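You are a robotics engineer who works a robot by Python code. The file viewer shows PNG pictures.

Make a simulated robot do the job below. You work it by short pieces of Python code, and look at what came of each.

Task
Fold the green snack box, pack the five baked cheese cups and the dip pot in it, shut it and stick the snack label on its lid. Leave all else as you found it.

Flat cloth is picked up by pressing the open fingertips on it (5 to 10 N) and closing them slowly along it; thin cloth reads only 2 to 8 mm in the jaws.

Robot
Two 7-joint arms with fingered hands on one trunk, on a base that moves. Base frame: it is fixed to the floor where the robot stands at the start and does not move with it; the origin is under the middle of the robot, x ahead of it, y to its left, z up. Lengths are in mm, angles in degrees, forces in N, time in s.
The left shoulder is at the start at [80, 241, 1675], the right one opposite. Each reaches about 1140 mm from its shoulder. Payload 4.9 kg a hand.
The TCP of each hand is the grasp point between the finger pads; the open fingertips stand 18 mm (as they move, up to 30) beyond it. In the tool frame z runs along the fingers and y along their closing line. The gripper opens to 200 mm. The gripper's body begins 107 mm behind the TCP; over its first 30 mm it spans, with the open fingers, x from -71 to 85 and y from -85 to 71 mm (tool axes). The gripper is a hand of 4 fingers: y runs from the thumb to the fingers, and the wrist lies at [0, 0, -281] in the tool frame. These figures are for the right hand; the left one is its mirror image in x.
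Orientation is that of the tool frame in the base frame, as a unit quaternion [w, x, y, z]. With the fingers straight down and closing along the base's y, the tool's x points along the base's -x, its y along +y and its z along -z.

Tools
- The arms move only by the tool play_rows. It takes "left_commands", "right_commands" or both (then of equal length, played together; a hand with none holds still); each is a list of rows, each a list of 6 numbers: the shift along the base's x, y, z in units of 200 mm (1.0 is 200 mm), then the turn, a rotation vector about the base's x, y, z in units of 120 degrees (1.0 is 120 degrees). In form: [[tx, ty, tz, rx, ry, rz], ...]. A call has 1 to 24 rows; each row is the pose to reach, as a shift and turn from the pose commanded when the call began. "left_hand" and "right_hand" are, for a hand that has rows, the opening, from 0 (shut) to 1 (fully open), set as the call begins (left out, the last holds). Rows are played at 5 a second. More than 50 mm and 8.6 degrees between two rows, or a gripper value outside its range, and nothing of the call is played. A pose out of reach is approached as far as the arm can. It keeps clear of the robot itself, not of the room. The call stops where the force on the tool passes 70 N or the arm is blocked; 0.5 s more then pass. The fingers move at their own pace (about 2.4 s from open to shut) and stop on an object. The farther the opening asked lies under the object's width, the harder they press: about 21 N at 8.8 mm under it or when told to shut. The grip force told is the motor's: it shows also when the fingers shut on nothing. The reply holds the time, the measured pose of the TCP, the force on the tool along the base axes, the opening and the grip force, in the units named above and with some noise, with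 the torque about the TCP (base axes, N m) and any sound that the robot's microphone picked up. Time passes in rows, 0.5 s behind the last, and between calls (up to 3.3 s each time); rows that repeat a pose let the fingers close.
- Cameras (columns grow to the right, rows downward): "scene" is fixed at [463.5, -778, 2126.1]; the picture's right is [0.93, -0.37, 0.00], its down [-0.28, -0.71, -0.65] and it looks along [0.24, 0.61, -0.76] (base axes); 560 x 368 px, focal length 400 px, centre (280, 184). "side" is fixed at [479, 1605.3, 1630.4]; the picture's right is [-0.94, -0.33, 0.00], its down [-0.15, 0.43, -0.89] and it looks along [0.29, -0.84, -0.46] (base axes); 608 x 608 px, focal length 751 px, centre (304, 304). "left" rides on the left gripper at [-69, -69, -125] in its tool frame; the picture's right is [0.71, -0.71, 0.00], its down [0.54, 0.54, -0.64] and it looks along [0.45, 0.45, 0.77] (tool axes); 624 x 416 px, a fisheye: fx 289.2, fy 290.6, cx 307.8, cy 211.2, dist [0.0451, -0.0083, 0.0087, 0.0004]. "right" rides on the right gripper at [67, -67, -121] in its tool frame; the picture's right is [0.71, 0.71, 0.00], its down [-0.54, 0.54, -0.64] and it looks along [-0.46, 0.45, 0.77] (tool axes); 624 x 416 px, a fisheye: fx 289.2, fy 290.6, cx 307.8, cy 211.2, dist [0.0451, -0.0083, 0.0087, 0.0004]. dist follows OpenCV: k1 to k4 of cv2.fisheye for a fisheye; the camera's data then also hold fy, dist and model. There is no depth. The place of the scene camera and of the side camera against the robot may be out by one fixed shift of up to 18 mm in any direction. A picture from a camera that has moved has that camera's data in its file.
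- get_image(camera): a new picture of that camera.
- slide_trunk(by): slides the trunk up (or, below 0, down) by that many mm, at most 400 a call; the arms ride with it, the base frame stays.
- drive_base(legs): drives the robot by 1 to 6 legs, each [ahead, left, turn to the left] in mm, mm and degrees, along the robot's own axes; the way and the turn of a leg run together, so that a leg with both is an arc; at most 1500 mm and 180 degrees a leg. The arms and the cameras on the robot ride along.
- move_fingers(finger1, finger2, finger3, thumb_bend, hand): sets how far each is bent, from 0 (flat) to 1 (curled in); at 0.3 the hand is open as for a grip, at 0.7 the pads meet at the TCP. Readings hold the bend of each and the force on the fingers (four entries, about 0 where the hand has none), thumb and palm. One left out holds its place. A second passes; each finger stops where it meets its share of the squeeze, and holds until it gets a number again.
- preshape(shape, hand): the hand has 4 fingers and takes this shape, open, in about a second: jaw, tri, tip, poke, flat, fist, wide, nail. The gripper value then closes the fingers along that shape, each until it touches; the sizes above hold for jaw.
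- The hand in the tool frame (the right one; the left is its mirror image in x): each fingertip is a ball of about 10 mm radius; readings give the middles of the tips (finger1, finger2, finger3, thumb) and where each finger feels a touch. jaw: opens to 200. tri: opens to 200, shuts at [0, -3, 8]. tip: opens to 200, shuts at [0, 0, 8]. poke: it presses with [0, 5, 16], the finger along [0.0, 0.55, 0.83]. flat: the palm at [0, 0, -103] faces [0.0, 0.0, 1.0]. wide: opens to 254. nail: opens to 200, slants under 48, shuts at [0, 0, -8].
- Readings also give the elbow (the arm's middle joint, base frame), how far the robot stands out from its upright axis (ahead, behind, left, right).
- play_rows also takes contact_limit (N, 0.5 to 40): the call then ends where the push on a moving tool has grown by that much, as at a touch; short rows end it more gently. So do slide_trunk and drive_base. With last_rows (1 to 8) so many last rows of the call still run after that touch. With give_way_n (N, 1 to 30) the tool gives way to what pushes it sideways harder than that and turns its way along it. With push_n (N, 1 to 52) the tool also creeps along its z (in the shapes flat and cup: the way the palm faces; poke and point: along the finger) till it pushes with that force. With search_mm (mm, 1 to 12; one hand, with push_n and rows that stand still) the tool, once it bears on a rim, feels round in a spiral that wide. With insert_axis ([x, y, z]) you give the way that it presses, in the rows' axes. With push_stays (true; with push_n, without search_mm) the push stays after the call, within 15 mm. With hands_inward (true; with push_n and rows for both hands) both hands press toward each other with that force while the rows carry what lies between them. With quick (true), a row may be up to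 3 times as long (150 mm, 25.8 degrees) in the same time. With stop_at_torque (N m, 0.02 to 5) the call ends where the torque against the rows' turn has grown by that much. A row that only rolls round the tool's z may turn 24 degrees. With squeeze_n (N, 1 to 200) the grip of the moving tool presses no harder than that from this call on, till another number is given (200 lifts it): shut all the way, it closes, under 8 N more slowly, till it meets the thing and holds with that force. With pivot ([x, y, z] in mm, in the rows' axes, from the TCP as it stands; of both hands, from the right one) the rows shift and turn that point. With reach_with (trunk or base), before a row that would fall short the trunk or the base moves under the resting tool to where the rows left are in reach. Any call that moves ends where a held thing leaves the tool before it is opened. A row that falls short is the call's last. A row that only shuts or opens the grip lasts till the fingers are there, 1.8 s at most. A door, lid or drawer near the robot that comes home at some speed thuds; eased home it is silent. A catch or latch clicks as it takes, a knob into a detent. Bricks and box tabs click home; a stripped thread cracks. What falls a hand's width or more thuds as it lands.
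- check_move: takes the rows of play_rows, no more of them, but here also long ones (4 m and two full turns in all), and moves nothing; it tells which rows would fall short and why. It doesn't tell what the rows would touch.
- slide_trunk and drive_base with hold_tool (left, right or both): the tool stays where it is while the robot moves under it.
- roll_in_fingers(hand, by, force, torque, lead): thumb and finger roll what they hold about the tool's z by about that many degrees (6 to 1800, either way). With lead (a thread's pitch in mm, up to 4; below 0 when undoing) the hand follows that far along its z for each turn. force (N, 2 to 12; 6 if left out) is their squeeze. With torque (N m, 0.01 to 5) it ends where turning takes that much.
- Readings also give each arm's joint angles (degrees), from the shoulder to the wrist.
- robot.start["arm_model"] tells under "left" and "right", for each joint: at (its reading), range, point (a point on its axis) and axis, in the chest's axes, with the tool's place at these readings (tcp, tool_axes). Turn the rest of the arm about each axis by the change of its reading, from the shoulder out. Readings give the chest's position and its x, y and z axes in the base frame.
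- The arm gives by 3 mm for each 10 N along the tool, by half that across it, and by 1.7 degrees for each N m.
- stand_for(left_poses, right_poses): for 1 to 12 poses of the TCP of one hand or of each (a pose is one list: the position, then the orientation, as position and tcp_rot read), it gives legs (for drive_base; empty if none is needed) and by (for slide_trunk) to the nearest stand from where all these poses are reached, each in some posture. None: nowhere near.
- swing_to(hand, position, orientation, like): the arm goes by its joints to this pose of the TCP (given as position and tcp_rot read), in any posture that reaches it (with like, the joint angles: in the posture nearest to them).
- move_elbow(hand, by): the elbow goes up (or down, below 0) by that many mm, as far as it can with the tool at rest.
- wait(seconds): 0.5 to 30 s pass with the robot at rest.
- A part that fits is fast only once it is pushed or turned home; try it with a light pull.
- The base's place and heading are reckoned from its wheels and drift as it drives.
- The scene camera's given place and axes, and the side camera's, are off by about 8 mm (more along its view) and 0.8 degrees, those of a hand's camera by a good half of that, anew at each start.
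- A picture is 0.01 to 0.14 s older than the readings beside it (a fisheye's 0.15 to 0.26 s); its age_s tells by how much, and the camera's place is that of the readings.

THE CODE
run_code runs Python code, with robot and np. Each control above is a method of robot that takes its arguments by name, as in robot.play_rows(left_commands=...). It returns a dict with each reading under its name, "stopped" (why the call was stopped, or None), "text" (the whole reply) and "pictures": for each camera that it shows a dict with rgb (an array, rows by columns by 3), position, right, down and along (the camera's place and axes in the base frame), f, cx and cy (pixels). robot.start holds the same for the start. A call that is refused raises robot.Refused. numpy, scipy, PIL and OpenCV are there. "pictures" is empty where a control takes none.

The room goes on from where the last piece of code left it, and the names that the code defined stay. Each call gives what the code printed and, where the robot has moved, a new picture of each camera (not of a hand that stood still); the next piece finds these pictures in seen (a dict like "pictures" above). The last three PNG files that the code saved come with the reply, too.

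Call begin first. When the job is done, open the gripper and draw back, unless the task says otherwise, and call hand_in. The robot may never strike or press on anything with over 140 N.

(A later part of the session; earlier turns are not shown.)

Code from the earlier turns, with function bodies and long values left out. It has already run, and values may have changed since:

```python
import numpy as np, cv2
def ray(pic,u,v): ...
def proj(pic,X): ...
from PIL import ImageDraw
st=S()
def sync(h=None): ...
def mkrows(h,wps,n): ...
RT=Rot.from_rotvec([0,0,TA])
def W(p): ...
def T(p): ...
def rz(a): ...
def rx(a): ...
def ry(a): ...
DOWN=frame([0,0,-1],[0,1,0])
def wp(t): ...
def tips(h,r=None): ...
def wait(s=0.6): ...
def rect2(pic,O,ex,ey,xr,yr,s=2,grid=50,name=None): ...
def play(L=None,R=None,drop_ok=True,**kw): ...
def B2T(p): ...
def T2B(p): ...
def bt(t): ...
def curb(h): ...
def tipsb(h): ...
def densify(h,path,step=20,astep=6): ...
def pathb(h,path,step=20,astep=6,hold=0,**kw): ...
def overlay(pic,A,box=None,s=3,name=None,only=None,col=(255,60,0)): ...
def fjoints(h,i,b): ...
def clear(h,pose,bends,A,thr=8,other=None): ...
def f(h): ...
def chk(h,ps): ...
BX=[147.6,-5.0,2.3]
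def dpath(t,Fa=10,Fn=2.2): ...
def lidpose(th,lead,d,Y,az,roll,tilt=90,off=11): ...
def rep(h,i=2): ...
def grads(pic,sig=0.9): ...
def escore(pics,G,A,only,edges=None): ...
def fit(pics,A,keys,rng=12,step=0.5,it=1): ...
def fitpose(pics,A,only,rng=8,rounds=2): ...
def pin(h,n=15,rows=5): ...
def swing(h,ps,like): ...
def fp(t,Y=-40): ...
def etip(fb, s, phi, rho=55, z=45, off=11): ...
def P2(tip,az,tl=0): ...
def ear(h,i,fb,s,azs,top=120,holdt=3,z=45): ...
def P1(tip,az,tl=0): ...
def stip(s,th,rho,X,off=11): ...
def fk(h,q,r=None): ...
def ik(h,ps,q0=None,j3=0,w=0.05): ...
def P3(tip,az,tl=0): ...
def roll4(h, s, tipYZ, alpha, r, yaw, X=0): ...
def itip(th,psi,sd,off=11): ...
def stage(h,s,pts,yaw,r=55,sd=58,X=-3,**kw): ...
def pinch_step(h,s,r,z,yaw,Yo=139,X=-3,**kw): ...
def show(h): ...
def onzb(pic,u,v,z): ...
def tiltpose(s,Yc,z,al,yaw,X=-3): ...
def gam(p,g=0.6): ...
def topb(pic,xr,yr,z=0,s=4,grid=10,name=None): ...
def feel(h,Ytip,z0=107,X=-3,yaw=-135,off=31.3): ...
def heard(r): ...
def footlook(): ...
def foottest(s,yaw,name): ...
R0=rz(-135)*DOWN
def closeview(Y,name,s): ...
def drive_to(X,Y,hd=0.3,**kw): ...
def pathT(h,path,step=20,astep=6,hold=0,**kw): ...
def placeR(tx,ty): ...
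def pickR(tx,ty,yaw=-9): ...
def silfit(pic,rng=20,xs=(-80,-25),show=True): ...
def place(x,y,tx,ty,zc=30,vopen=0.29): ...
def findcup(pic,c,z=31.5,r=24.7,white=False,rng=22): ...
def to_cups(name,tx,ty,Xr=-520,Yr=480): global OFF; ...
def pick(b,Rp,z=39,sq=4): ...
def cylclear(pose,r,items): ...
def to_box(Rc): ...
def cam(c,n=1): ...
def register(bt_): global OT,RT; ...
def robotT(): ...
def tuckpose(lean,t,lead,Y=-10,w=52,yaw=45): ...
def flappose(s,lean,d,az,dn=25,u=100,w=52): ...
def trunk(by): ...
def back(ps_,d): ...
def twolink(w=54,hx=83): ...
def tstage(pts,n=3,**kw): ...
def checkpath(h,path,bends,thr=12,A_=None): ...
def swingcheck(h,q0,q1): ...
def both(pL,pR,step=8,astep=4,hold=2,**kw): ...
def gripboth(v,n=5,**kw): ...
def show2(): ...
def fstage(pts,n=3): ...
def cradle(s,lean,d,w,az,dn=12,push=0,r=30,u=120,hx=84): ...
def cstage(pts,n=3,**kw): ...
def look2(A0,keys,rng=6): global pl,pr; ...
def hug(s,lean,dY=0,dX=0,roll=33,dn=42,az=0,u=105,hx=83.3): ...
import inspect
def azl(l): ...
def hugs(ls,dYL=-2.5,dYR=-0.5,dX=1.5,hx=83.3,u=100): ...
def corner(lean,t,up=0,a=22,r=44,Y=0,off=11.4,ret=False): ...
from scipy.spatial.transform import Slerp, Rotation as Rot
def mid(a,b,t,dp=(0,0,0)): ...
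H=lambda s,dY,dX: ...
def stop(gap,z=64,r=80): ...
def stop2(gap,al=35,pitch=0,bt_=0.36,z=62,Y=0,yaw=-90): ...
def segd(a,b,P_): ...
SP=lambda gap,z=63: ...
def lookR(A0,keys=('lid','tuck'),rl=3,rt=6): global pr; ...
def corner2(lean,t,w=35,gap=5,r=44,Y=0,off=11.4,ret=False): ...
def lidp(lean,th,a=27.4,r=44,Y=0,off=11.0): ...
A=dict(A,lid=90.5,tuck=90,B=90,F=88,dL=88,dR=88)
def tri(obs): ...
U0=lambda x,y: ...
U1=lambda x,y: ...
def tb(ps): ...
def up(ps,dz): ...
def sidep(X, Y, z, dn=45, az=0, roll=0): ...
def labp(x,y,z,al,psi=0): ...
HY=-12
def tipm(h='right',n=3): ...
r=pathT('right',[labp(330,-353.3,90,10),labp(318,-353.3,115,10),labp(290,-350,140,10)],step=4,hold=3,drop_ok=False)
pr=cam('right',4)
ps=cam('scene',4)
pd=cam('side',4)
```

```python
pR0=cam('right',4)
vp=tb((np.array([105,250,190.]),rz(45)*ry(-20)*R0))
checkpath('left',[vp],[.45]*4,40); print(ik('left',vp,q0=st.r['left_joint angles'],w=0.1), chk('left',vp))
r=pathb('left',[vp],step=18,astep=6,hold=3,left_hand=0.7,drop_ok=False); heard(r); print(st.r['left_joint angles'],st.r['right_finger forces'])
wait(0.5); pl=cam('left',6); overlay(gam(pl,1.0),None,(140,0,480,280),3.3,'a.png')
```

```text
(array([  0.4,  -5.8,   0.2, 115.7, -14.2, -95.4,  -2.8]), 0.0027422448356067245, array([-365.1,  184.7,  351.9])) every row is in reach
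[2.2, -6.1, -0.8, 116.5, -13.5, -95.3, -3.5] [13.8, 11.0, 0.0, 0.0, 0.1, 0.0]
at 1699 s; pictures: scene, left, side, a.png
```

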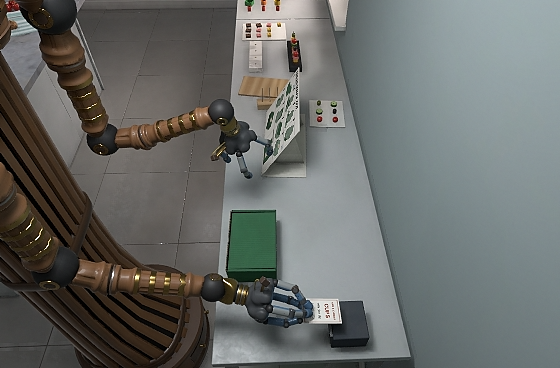

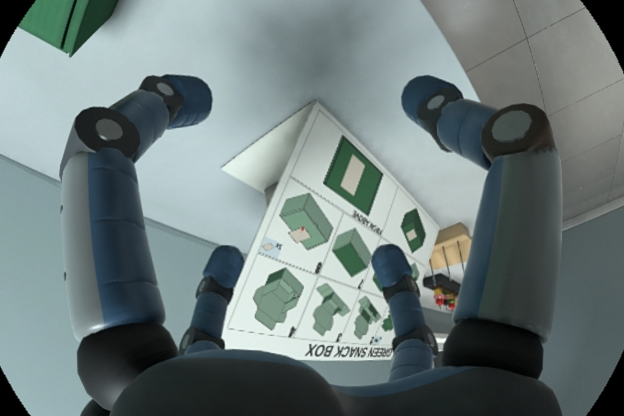

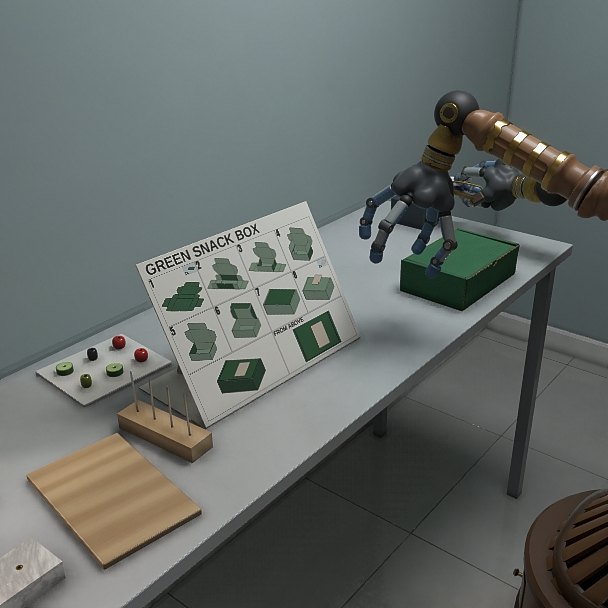

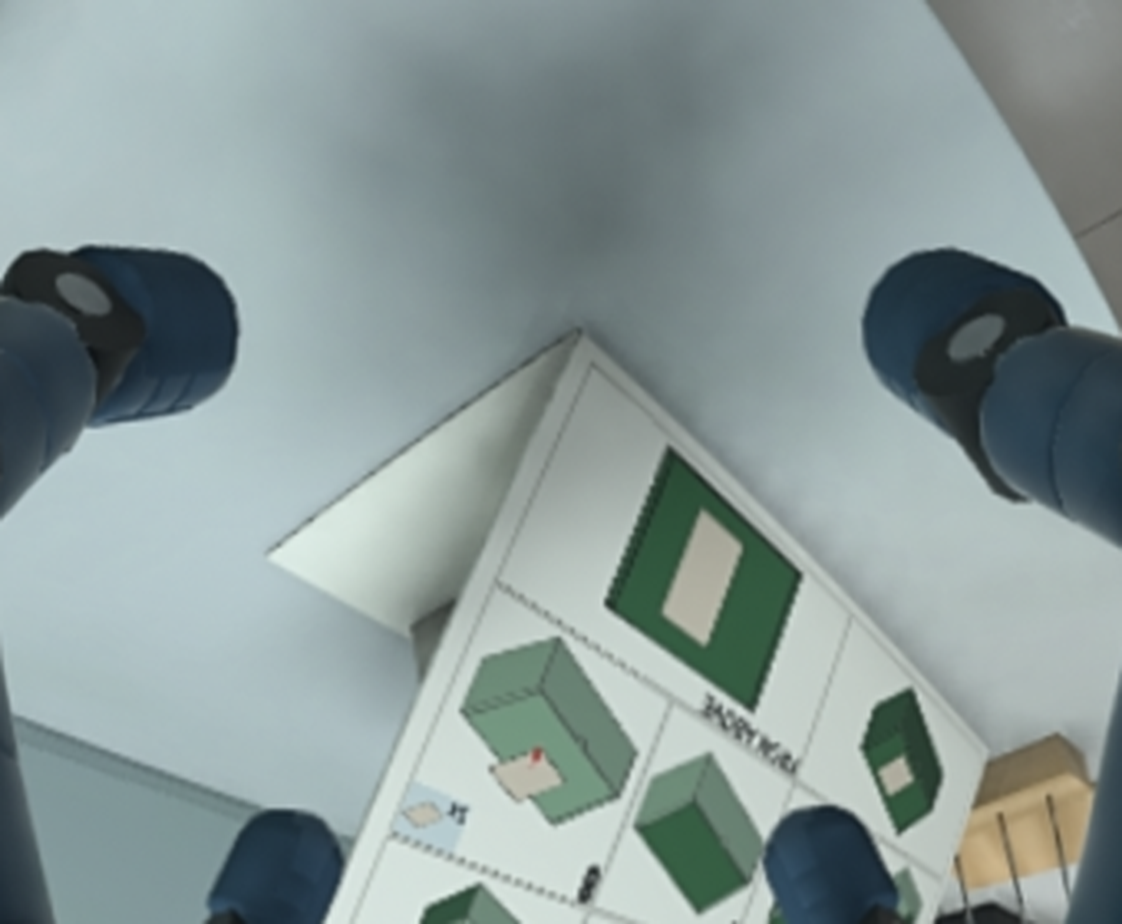

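```python
import cv2
def nrm(pic,u,v):
    o,d=ray(pic,u,v); return np.array([d@pic['right'],d@pic['down']])/(d@pic['along'])
Uq=lambda x,y: nrm(pl,140+x/3.3,y/3.3)
# picture is upside down: corners of the green rectangle: bottom right, bottom left, top left, top right (as read upright)
src=np.array([Uq(669,446),Uq(803,574),Uq(755,713),Uq(604,606)],np.float32)
dst=np.array([[127,-83],[-127,-83],[-127,83],[127,83]],np.float32)
Hm=cv2.getPerspectiveTransform(src,dst)
lab=cv2.perspectiveTransform(np.array([[Uq(702,508),Uq(743,547),Uq(707,648),Uq(661,613)]],np.float32),Hm)[0]
print(lab.round(1),lab.mean(0))
ex=np.array([151-182,307-716,0.]); ex/=np.linalg.norm(ex); hz=np.array([ex[1]*-1,ex[0],0]); 
ey=hz*np.cos(np.radians(60))+np.array([0,0,1])*np.sin(np.radians(60))
rect2(pl,[182,716,0],ex,ey,(0,420),(0,300),s=2.8,grid=500,name='a.png')
```

```text
[[ 57.9 -56.9]
 [-17.2 -55.6]
 [-18.6  56.9]
 [ 58.6  56.5]] [20.2  0.2]
at 1699 s; pictures: a.png
```

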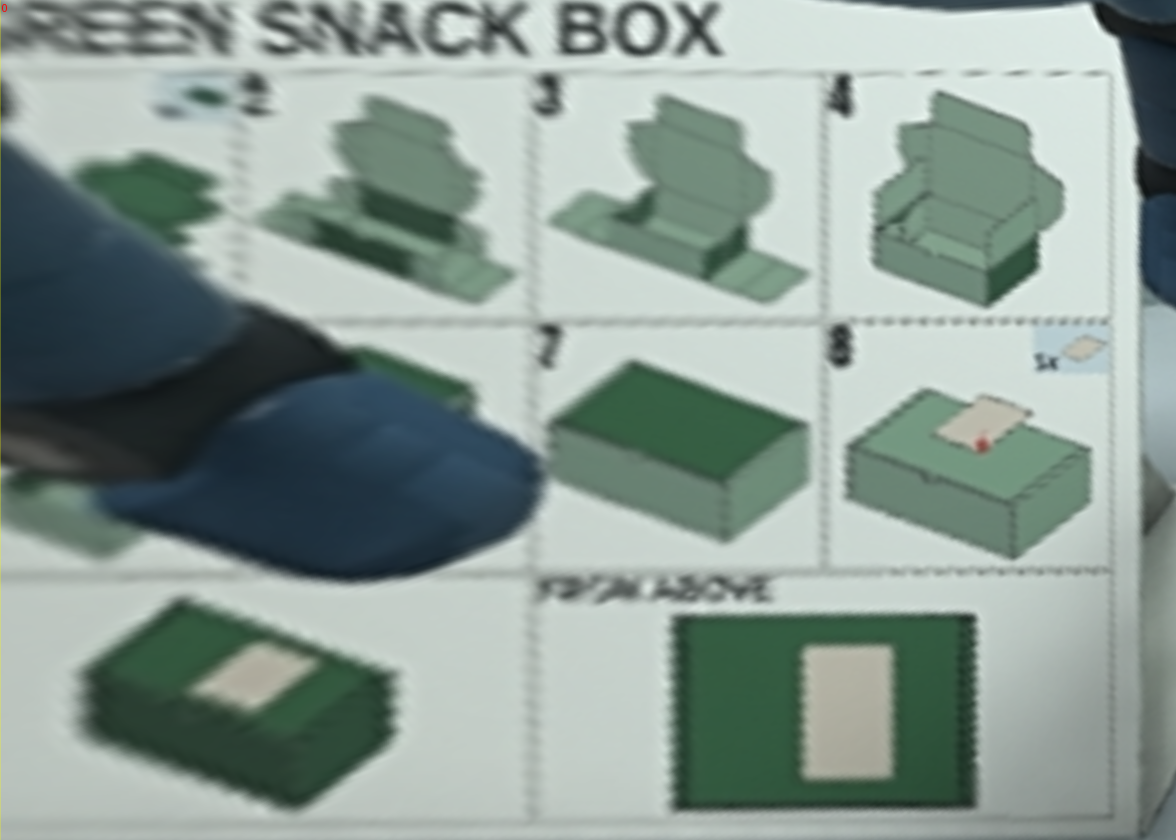

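```python
from scipy.optimize import least_squares
LW,LL=77.2,115.2
CORN=np.array([[LL/2,LW/2,0],[LL/2,-LW/2,0],[-LL/2,-LW/2,0],[-LL/2,LW/2,0]])  # far left, far right, near right, near left
def meas(h):
    q=st.r[h+'_tcp_rot']; return T(st.r[h+'_position']),RT.inv()*Rot.from_quat([q[1],q[2],q[3],q[0]])
RH0=rz(HY)*ry(-90)*rz(135)*DOWN      # hand in the nominal label frame
def labpose(x,hp):   # x: along, across, normal offset of the pinch in the label; pitch, yaw, roll against nominal
    Rl=hp[1]*RH0.inv()*rz(x[4])*ry(x[3])*rx(x[5]); P=hp[0]+hp[1].apply([0,0,7])
    return P-Rl.apply([-LL/2+x[0],x[1],x[2]]),Rl
def labdraw(pic,lp,box,s,name,g=1.1):
    im=overlay(gam(pic,g),None,box,s); d=ImageDraw.Draw(im); C_=lp[0]+lp[1].apply(CORN)
    Q=np.vstack([np.linspace(C_[i],C_[(i+1)%4],14) for i in range(4)])
    for u,v in (proj(pic,W(Q))-box[:2])*s: d.ellipse([u-1.5,v-1.5,u+1.5,v+1.5],fill=(0,160,255))
    if name: im.save(name)
    return im
wait(0.5); pr=cam('right',5); hp=meas('right'); ps=cam('scene',5)
obs={0:(238,340),1:(583,306),3:(271,722)}
def res(x):
    lp=labpose(x,hp); C_=lp[0]+lp[1].apply(CORN); uv=(proj(pr,W(C_))-[180,40])*4
    return np.r_[np.concatenate([(uv[k]-obs[k])/4 for k in obs]),x[2]/1.0,(x[0]-15)/2,x[5]/3]
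s_=least_squares(res,[15,0,0,0,0,0]); XL=s_.x; print(XL.round(1),s_.fun.round(1))
lp=labpose(XL,hp); print((lp[0]+lp[1].apply(CORN)).round(1),lp[1].as_euler('ZYX',degrees=True).round(1))
labdraw(pr,lp,(180,40,440,260),4,'b.png'); labdraw(ps,lp,(260,260,390,360),8,'a.png',.9)
```

```text
[16.2 -0.6  0.5 -4.1  0.6  0.1] [-0.6  0.3  0.5 -0.2  0.  -0.4  0.5  0.6  0. ]
[[ 386.1 -307.9  129.9]
 [ 387.  -385.1  130.1]
 [ 272.4 -386.3  142.3]
 [ 271.6 -309.1  142.1]] [ 0.6  6.1 -0.2]
at 1699 s; pictures: scene, side, b.png, a.png
```

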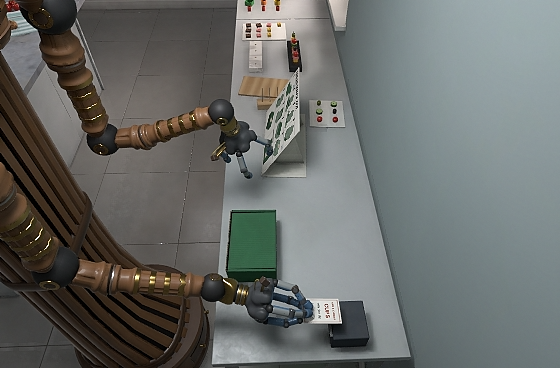

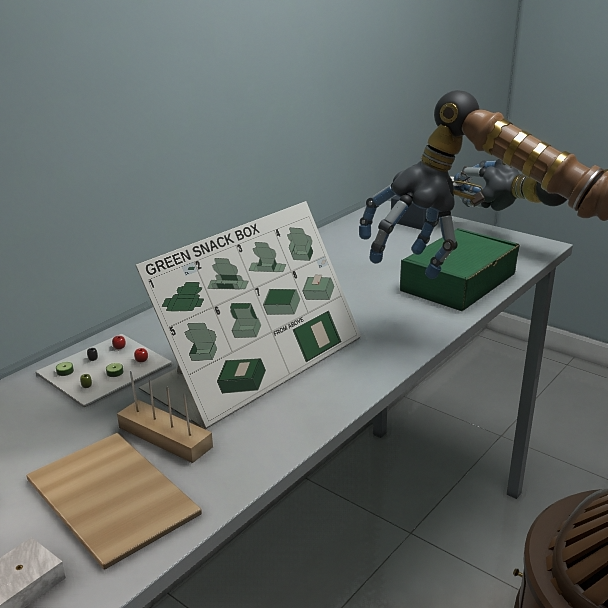

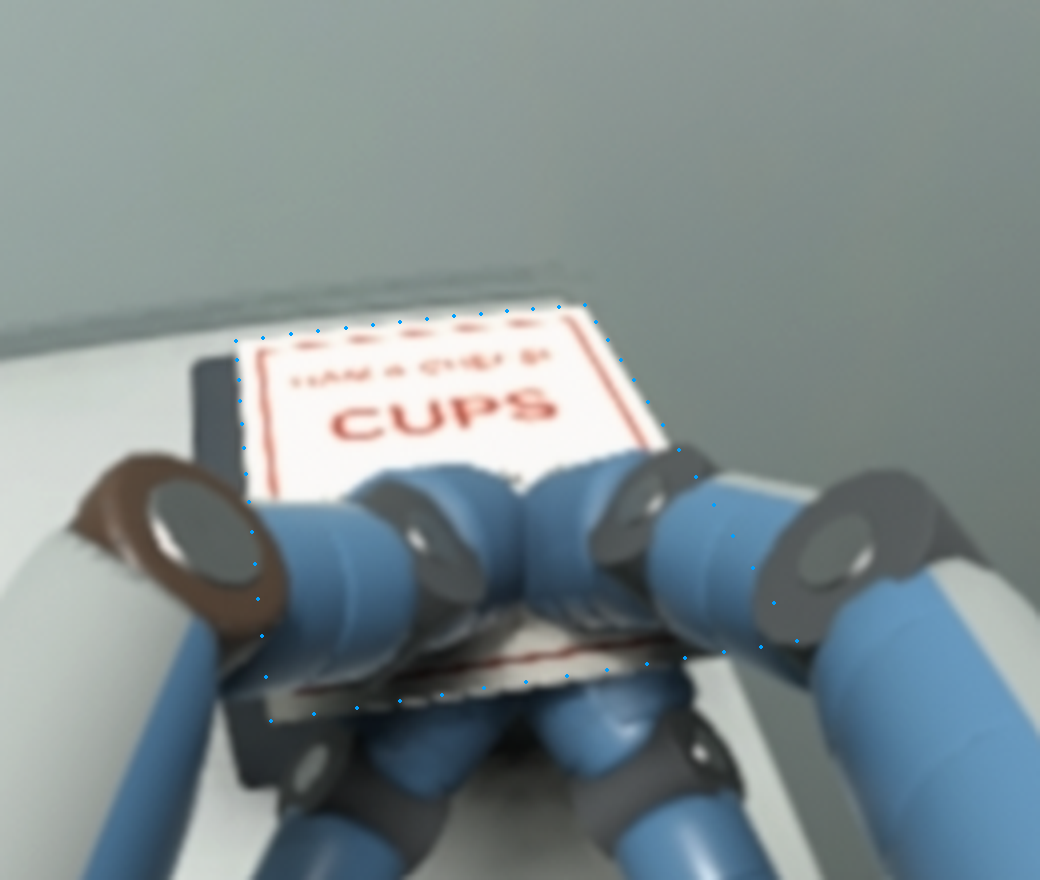

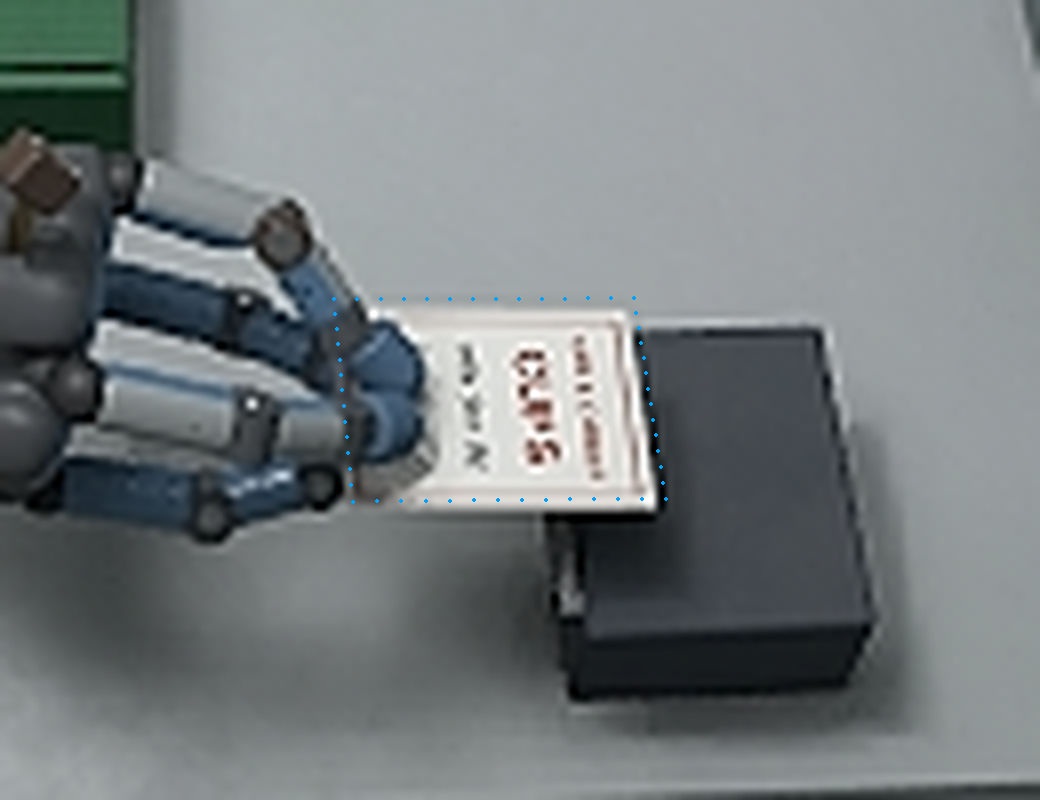

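```python
ZL=79.0
def lay(beta,h=0,X=57.6,Y=-20,psi=0,XL_=None):     # box frame pose of the right hand; far edge of the label at X,Y, h over the lid
    x=XL if XL_ is None else XL_
    Rl=rz(psi)*ry(beta); c=np.array([X,Y,ZL+h])-Rl.apply([LL/2,0,0])
    P=c+Rl.apply([-LL/2+x[0],x[1],x[2]]); Rh=Rl*(rz(x[4])*ry(x[3])*rx(x[5])).inv()*RH0
    return P-Rh.apply([0,0,7]),Rh
for beta in (16,18,20,22,25):
    ps_=lay(beta); print(beta,np.round(ps_[0]),'|',clear('right',ps_,[.69]*4,A,12),'|',clear('right',ps_,[.65]*4,A,12),ik('right',ps_,q0=[-40,-8,-14,85,100,70,45],w=.1)[0])
def pinp(X,Y,z,al=35,pitch=0,yaw=-90,fi=2,b=0.42,az=0):   # left hand, tip of finger fi at X,Y,z
    R=rz(az)*ry(-pitch)*rx(-al)*rz(yaw)*DOWN
    return np.array([X,Y,z],float)-R.apply(fjoints('left',fi,b)[-1]),R
Rp=lay(20)
for yaw,fi in((-90,2),(0,1)):
  for pitch in (0,-10):
    for al in (30,40):
        ps_=pinp(45,-20,94,al,pitch,yaw,fi); bb=[.62]*4; bb[fi]=.42
        q,e,el=ik('left',ps_,q0=[0,10,0,90,30,-80,yaw+90],w=.1)
        print(yaw,pitch,al,np.round(ps_[0]),q,round(e,1),clear('left',ps_,bb,A,14),'|',clear('left',ps_,bb,None,60,other=('right',Rp,[.69]*4)))
```

```text
16 [-44. -19. 109.] | f2.1-F:0 f3.1-F:-6 f2.1-lid:2 f3.1-lid:-3 f2.1-tuck:2 f3.1-tuck:-3 | f2.1-F:-4 f3.1-F:-11 f2.1-lid:-3 f3.1-lid:-9 f2.1-tuck:-3 f3.1-tuck:-7 [-37.2 -11.6 -15.1  85.4 101.   61.9  48.3]
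18 [-43. -19. 113.] | f2.1-F:5 f3.1-F:-1 f2.1-lid:7 f3.1-lid:2 f2.1-tuck:7 f3.1-tuck:2 | f2.1-F:1 f3.1-F:-6 f2.1-lid:1 f3.1-lid:-4 f2.1-tuck:2 f3.1-tuck:-3 [-36.9 -11.9 -14.9  87.4 104.1  61.7  44.7]
20 [-42. -19. 116.] | f2.1-F:10 f3.1-F:4 f2.1-lid:11 f3.1-lid:6 f2.1-tuck:12 f3.1-tuck:6 | f2.1-F:5 f3.1-F:-1 f2.1-lid:5 f3.1-lid:-0 f2.1-tuck:6 f3.1-tuck:1 [-36.6 -12.  -14.6  89.4 107.2  61.8  41.1]
22 [-40. -19. 120.] | f3.1-F:9 f3.1-lid:10 f3.1-tuck:11 | f2.1-F:10 f3.1-F:4 f2.1-lid:10 f3.1-lid:4 f2.1-tuck:11 f3.1-tuck:6 [-36.4 -12.1 -14.4  91.2 110.3  62.1  37.5]
25 [-38. -19. 125.] |  | f3.1-F:12 f3.1-lid:10 [-36.1 -12.  -13.9  93.7 115.   62.9  32.3]
-90 0 30 [ 45. -85. 141.] [-16.2  13.4  -2.7  83.4  28.7 -86.2  20.7] 0.0 f3.2-lid:4 | body-other:55 f3.1-other:46 f4.0-other:14
-90 0 40 [ 45. -76. 152.] [-12.   11.5  -1.9  83.6  38.9 -84.5  14.7] 0.0 f3.2-lid:4 | body-other:47 cam-other:57 f3.1-other:47 f4.1-other:13
-90 -10 30 [ 53. -85. 140.] [-15.6  20.   -1.8  73.5  32.  -92.2  22.6] 0.0 f3.2-lid:4 | f3.2-other:48 f4.1-other:30
-90 -10 40 [ 55. -76. 151.] [-11.6  17.8  -1.   74.3  41.2 -90.4  18.2] 0.0 f3.2-lid:4 | f3.2-other:48 f4.1-other:30
0 0 30 [ 45. -85. 141.] [-16.2  13.4  -2.7  83.4  28.7 -86.2 110.7] 0.0 f2.2-lid:4 | body-other:55 f2.1-other:46 f3.0-other:14
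0 0 40 [ 45. -76. 152.] [-12.   11.5  -1.9  83.6  38.9 -84.5 104.7] 0.0 f2.2-lid:4 | body-other:47 f2.1-other:47 f3.1-other:13
0 -10 30 [ 53. -85. 140.] [-15.6  20.   -1.8  73.5  32.  -92.2 112.6] 0.0 f2.2-lid:4 | f2.2-other:48 f3.1-other:30
0 -10 40 [ 55. -76. 151.] [-11.6  17.8  -1.   74.3  41.2 -90.4 108.2] 0.0 f2.2-lid:4 | f2.2-other:48 f3.1-other:30
at 1699 s; pictures: none, as the robot has not moved
```

```python
v1=pinp(30,60,170,25,8,-90,2)
path=[mid(curb('left'),v1,0.5,(-15,0,15)),v1]
checkpath('left',path,[.44]*4,30); print([chk('left',p_) for p_ in path], ik('left',v1,q0=st.r['left_joint angles'],w=.1))
r=pathb('left',path,step=18,astep=6,hold=3,drop_ok=False); heard(r); print(st.r['left_joint angles'],st.r['right_finger forces'])
wait(0.5); pl=cam('left',6); PL1=pl
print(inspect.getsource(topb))
topb(gam(pl,.8),(-120,120),(-160,160),z=79.5,s=3.5,grid=20,name='a.png')
```

```text
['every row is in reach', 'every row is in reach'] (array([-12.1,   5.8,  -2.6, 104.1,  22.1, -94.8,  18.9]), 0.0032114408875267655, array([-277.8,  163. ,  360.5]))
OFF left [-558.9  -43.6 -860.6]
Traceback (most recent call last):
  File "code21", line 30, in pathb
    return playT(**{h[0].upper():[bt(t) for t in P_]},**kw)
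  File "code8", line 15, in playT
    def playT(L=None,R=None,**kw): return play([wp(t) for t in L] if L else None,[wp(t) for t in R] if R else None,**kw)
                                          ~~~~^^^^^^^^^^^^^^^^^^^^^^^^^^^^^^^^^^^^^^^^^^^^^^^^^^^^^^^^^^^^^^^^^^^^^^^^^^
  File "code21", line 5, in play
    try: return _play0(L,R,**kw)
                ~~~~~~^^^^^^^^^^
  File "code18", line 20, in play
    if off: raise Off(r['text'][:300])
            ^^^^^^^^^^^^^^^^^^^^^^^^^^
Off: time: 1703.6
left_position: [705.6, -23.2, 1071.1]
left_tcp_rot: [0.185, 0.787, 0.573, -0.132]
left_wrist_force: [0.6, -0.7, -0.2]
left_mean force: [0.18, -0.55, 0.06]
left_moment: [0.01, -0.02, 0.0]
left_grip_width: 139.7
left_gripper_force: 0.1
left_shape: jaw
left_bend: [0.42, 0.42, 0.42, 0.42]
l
at 1704 s; pictures: scene, left, side
```

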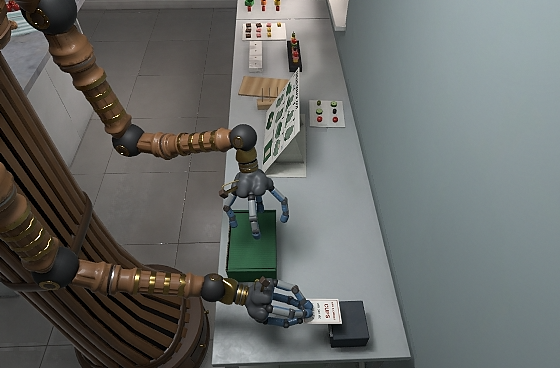

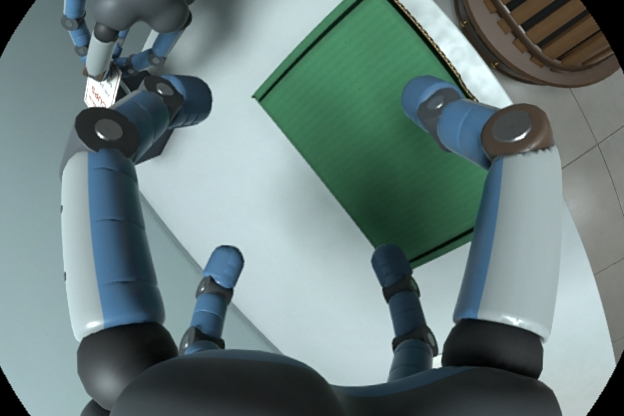

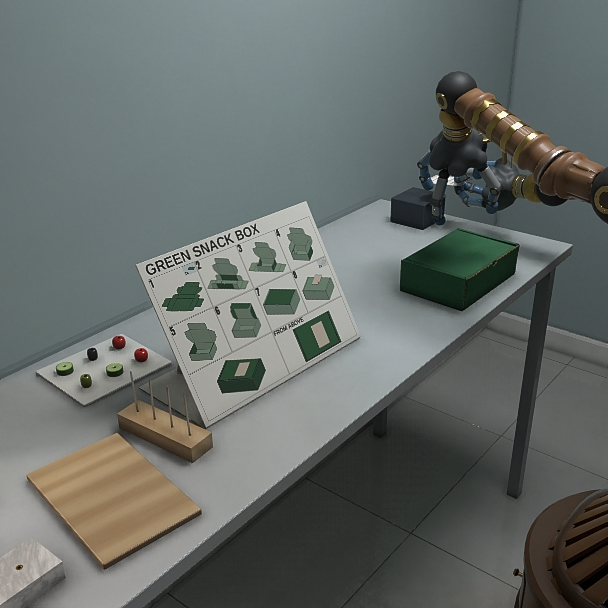

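```python
print(st.r['stopped'],[l for l in st.r['text'].split('\n') if not l.startswith(('left_','right_'))])
wait(1.0); m=meas('left'); print(T2B(m[0]).round(1),v1[0].round(1),np.degrees(((rz(-BX[2])*m[1])*v1[1].inv()).as_rotvec()).round(1),st.r['left_joint angles'],f('left'))
sync('left')
pl=cam('left',6); PL1=pl
topb(gam(pl,.8),(-120,120),(-160,160),z=79.5,s=3.5,grid=20,name='a.png')
```

```text
None ['time: 1703.6', "left joints allow a turn about the tool's z of: [190.0, -150.0]", 'trunk travel left (down, up): [-680.0, 160.0]', 'robot x, y, heading: [139.6, 145.9, -17.3]', 'stands out: [755.0, 300.0, 326.0, 325.0]', 'chest position: [144.9, 149.2, 1661.6]', 'chest axes: [[0.9551, -0.2963, -0.0027], [0.2963, 0.9551, 0.0003], [0.0025, -0.0011, 1.0]]']
[ 25.5  -9.6 210.6] [ 24.3  -9.1 210.7] [-0.1 -0.   0.1] [-5.6, 5.5, -9.3, 104.9, 22.7, -94.8, 19.4] [-0.2 -0.2  0.3]
at 1705 s; pictures: scene, side, a.png
```

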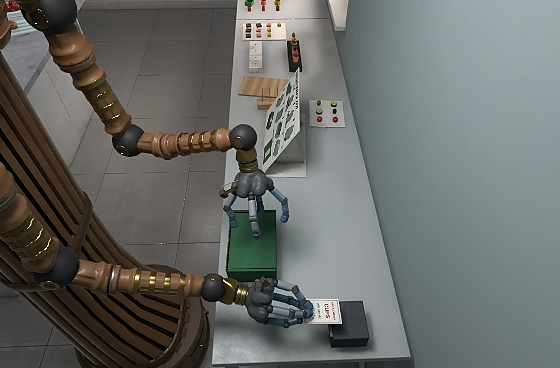

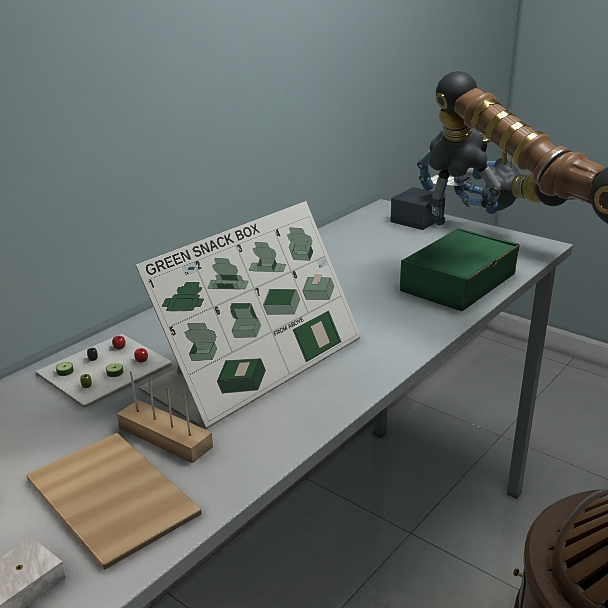

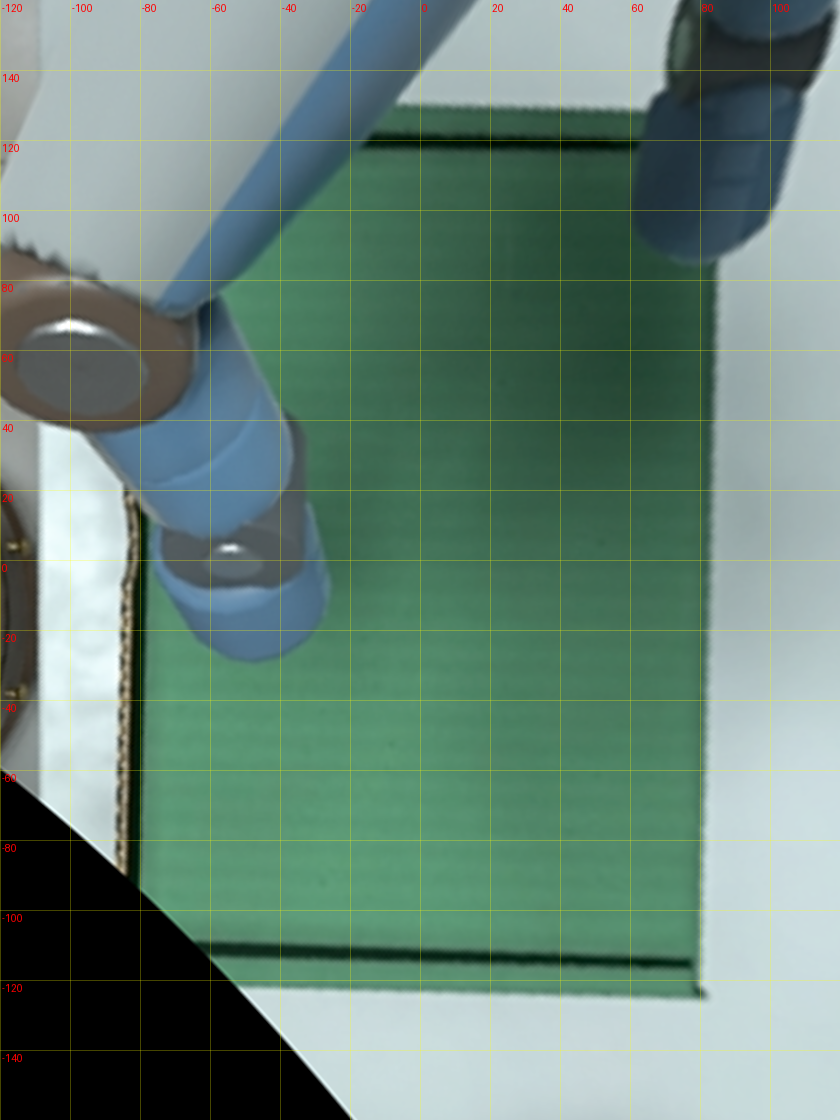

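```python
measT=meas
def meas(h):
    q=st.r[h+'_tcp_rot']; return np.array(st.r[h+'_position'],float),Rot.from_quat([q[1],q[2],q[3],q[0]])
def measT(h):
    p,R=meas(h); return T(p),RT.inv()*R
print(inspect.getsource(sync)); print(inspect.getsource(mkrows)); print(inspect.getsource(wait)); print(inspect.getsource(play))
print('before',{h:np.round(st.cmd[h][0],1) for h in st.cmd})
import types
used=set()
def names(c):
    used.update(c.co_names)
    for k in c.co_consts:
        if isinstance(k,types.CodeType): names(k)
old=[v for v in list(globals().values()) if isinstance(v,types.FunctionType) and v.__code__.co_filename.startswith('code') and int(v.__code__.co_filename[4:])<109]
for v in old: names(v.__code__)
print([(n,globals()[n].__code__.co_filename) for n in sorted(used) if isinstance(globals().get(n),types.FunctionType) and globals()[n].__code__.co_filename.startswith('code') and int(globals()[n].__code__.co_filename[4:])>=109])
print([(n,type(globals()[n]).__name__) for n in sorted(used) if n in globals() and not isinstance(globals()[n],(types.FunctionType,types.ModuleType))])
```

```text
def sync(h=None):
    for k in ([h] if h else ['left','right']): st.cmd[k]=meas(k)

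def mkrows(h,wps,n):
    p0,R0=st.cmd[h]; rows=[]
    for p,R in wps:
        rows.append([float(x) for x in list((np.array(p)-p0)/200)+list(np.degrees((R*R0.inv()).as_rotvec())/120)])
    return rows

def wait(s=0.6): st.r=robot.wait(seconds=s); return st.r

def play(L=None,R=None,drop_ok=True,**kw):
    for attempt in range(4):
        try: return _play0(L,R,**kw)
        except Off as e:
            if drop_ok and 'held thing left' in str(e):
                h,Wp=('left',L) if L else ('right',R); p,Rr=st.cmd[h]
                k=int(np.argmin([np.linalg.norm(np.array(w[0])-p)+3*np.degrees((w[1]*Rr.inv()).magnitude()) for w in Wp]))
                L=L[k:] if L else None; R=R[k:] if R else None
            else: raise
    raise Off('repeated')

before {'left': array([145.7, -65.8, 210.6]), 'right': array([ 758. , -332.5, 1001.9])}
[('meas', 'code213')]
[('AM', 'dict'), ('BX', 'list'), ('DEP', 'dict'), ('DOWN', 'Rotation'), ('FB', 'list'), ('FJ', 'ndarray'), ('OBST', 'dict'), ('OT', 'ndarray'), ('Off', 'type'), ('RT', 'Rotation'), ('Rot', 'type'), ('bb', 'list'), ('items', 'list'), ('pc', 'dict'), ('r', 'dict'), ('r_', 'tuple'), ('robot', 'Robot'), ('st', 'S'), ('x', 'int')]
at 1705 s; pictures: none, as the robot has not moved
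```

```python
st.cmd['left']=wp(bt(v1)); print(st.cmd['left'][0],meas('left')[0],np.degrees((st.cmd['left'][1]*meas('left')[1].inv()).magnitude()))
print(st.cmd['right'][0],meas('right')[0])
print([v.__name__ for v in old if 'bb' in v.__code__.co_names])
# outline read in the top view: back edge (84.5,80)->(80.5,-120); front wall (-82.5,15)->(-85.5,-88); sides y=+129.5 at x=20, y=-123 at x=20
yaw=-1.25
c=B2T([-0.8,3.5,0]); BX[:]=[c[0],c[1],BX[2]+yaw]; print(BX)
topb(gam(pl,.8),(-120,120),(-160,160),z=79.5,s=3.5,grid=20,name='a.png')
v2=pinp(60,170,160,30,0,-90,2)
checkpath('left',[v2],[.44]*4,30)
r=pathb('left',[v2],step=18,astep=6,hold=3,drop_ok=False); heard(r); print(st.r['left_joint angles'],st.r['right_finger forces'])
wait(0.5); pl=cam('left',6)
topb(gam(pl,.8),(-120,120),(-160,160),z=79.5,s=3.5,grid=20,name='b.png')
```

```text
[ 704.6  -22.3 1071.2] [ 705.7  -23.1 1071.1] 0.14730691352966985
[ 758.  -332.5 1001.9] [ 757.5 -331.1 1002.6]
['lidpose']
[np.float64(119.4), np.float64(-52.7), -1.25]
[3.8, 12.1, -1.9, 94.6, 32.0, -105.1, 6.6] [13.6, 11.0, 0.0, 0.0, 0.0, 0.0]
at 1707 s; pictures: scene, left, side, a.png, b.png
```

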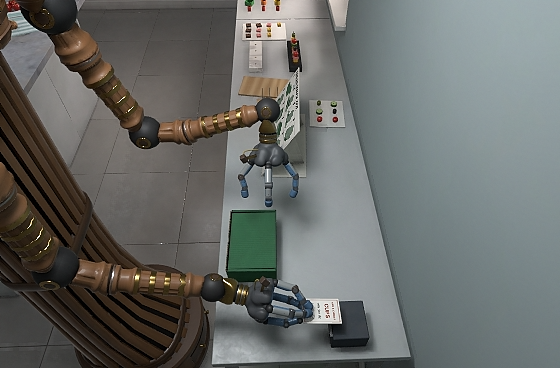

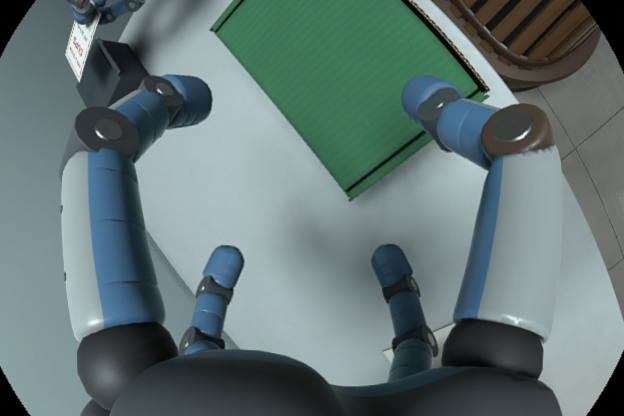

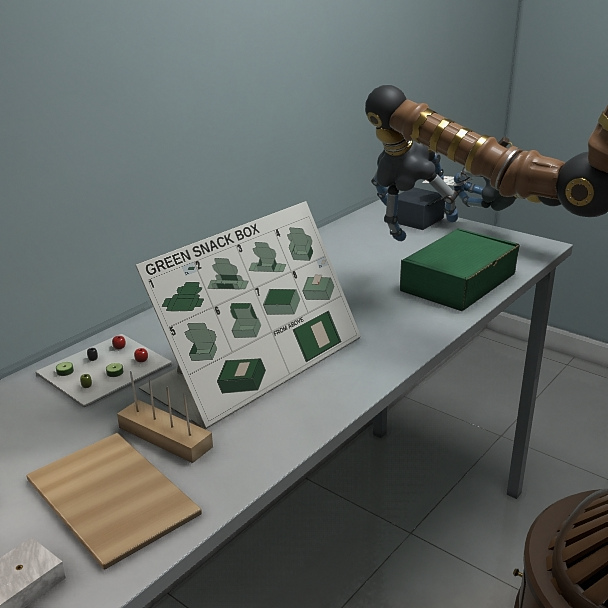

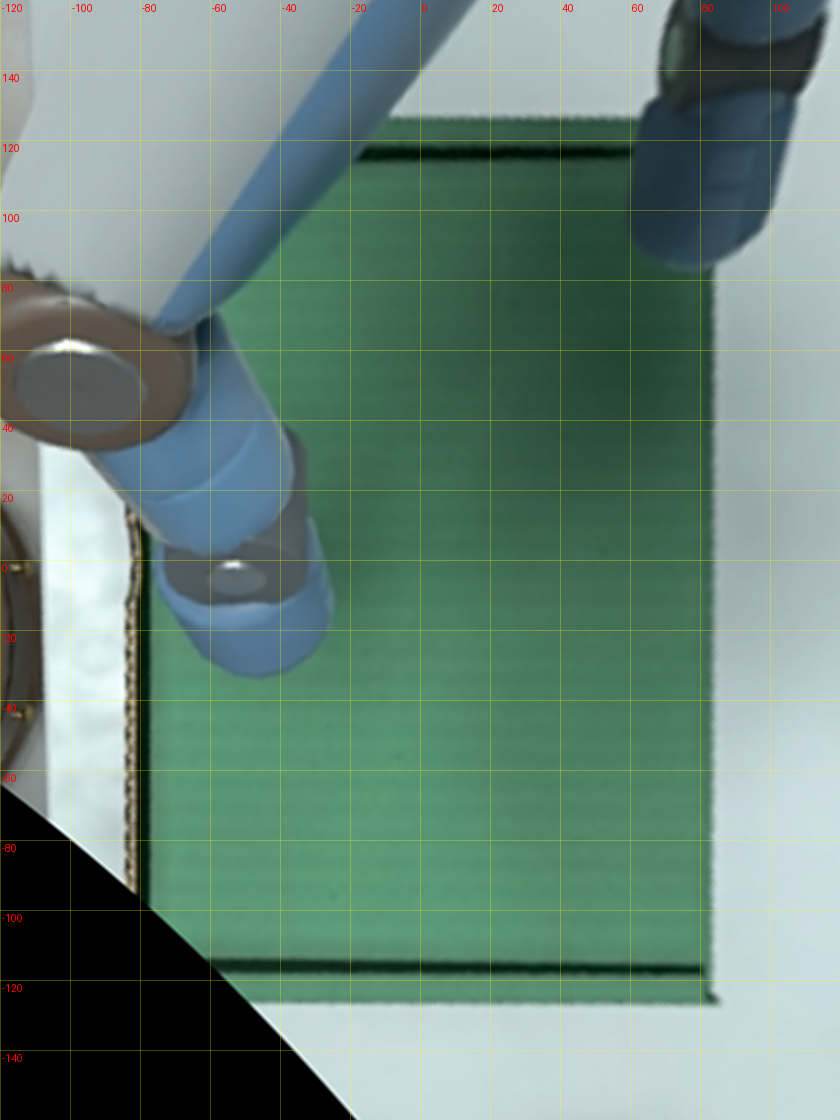

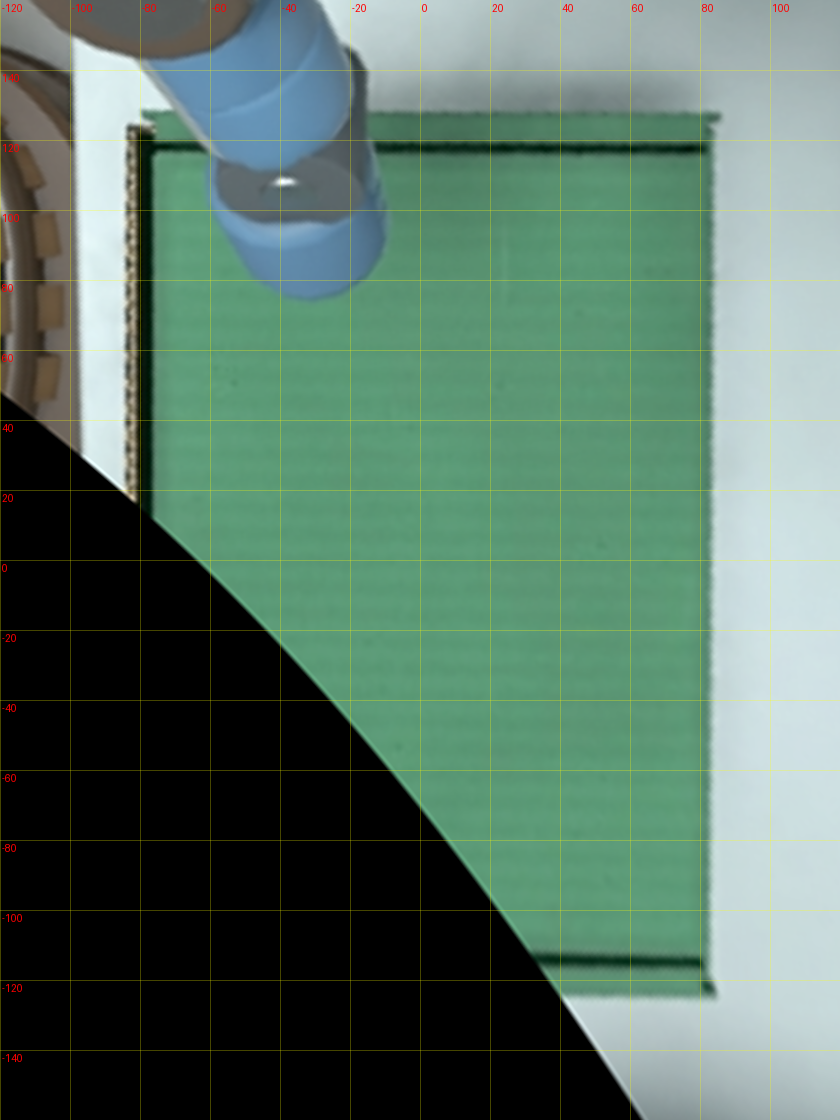

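```python
FX=58.4
c0=curb('right'); tgt=lay(22,15,X=FX)
path=[mid(c0,tgt,0.3,(0,-10,25)),mid(c0,tgt,0.7,(0,-10,30)),lay(22,35,X=FX),tgt]
checkpath('right',path,[.69]*4,15)
Lp=curb('left')
for ps_ in densify('right',path,50,15): print(np.round(ps_[0]),clear('right',ps_,[.69]*4,None,60,other=('left',Lp,[.42]*4)), (ps_[0]+ps_[1].apply([0,0,107])).round())
r=pathb('right',path,step=10,astep=3,hold=4,drop_ok=False); heard(r); print(st.r['right_joint angles'],st.r['right_finger forces'],f('right'))
wait(0.5); pr=cam('right',5); pl=cam('left',5); hp=measT('right'); lp=labpose(XL,hp); print(T2B(lp[0]+lp[1].apply(CORN)).round(1))
labdraw(pr,lp,(150,30,470,260),3.4,'b.png'); labdraw(pl,lp,(180,0,500,220),3.4,'a.png',.9)
```

```text
[ 138. -256.  153.]  [ 241. -277.  130.]
[ 107. -220.  164.]  [ 208. -241.  138.]
[  79. -184.  165.]  [ 179. -205.  135.]
[  51. -147.  166.]  [ 150. -169.  132.]
[  23. -111.  167.]  [ 121. -133.  129.]
[  2. -80. 163.]  [  99. -103.  122.]
[-18. -50. 159.]  [ 77. -73. 115.]
[-39. -19. 155.] f4.0-other:49 [ 54. -42. 109.]
[-39. -19. 135.] f4.0-other:50 [ 54. -42.  89.]
[-4.7, -15.7, -38.2, 93.3, 104.5, 56.8, 32.6] [13.6, 10.6, 0.1, 0.0, 0.0, 0.0] [ 0.3 -0.3  0.3]
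[[ 58.1  19.9  93.8]
 [ 58.7 -57.3  94.6]
 [-48.1 -57.6 137.7]
 [-48.7  19.6 136.9]]
at 1717 s; pictures: scene, right, side, b.png, a.png
```

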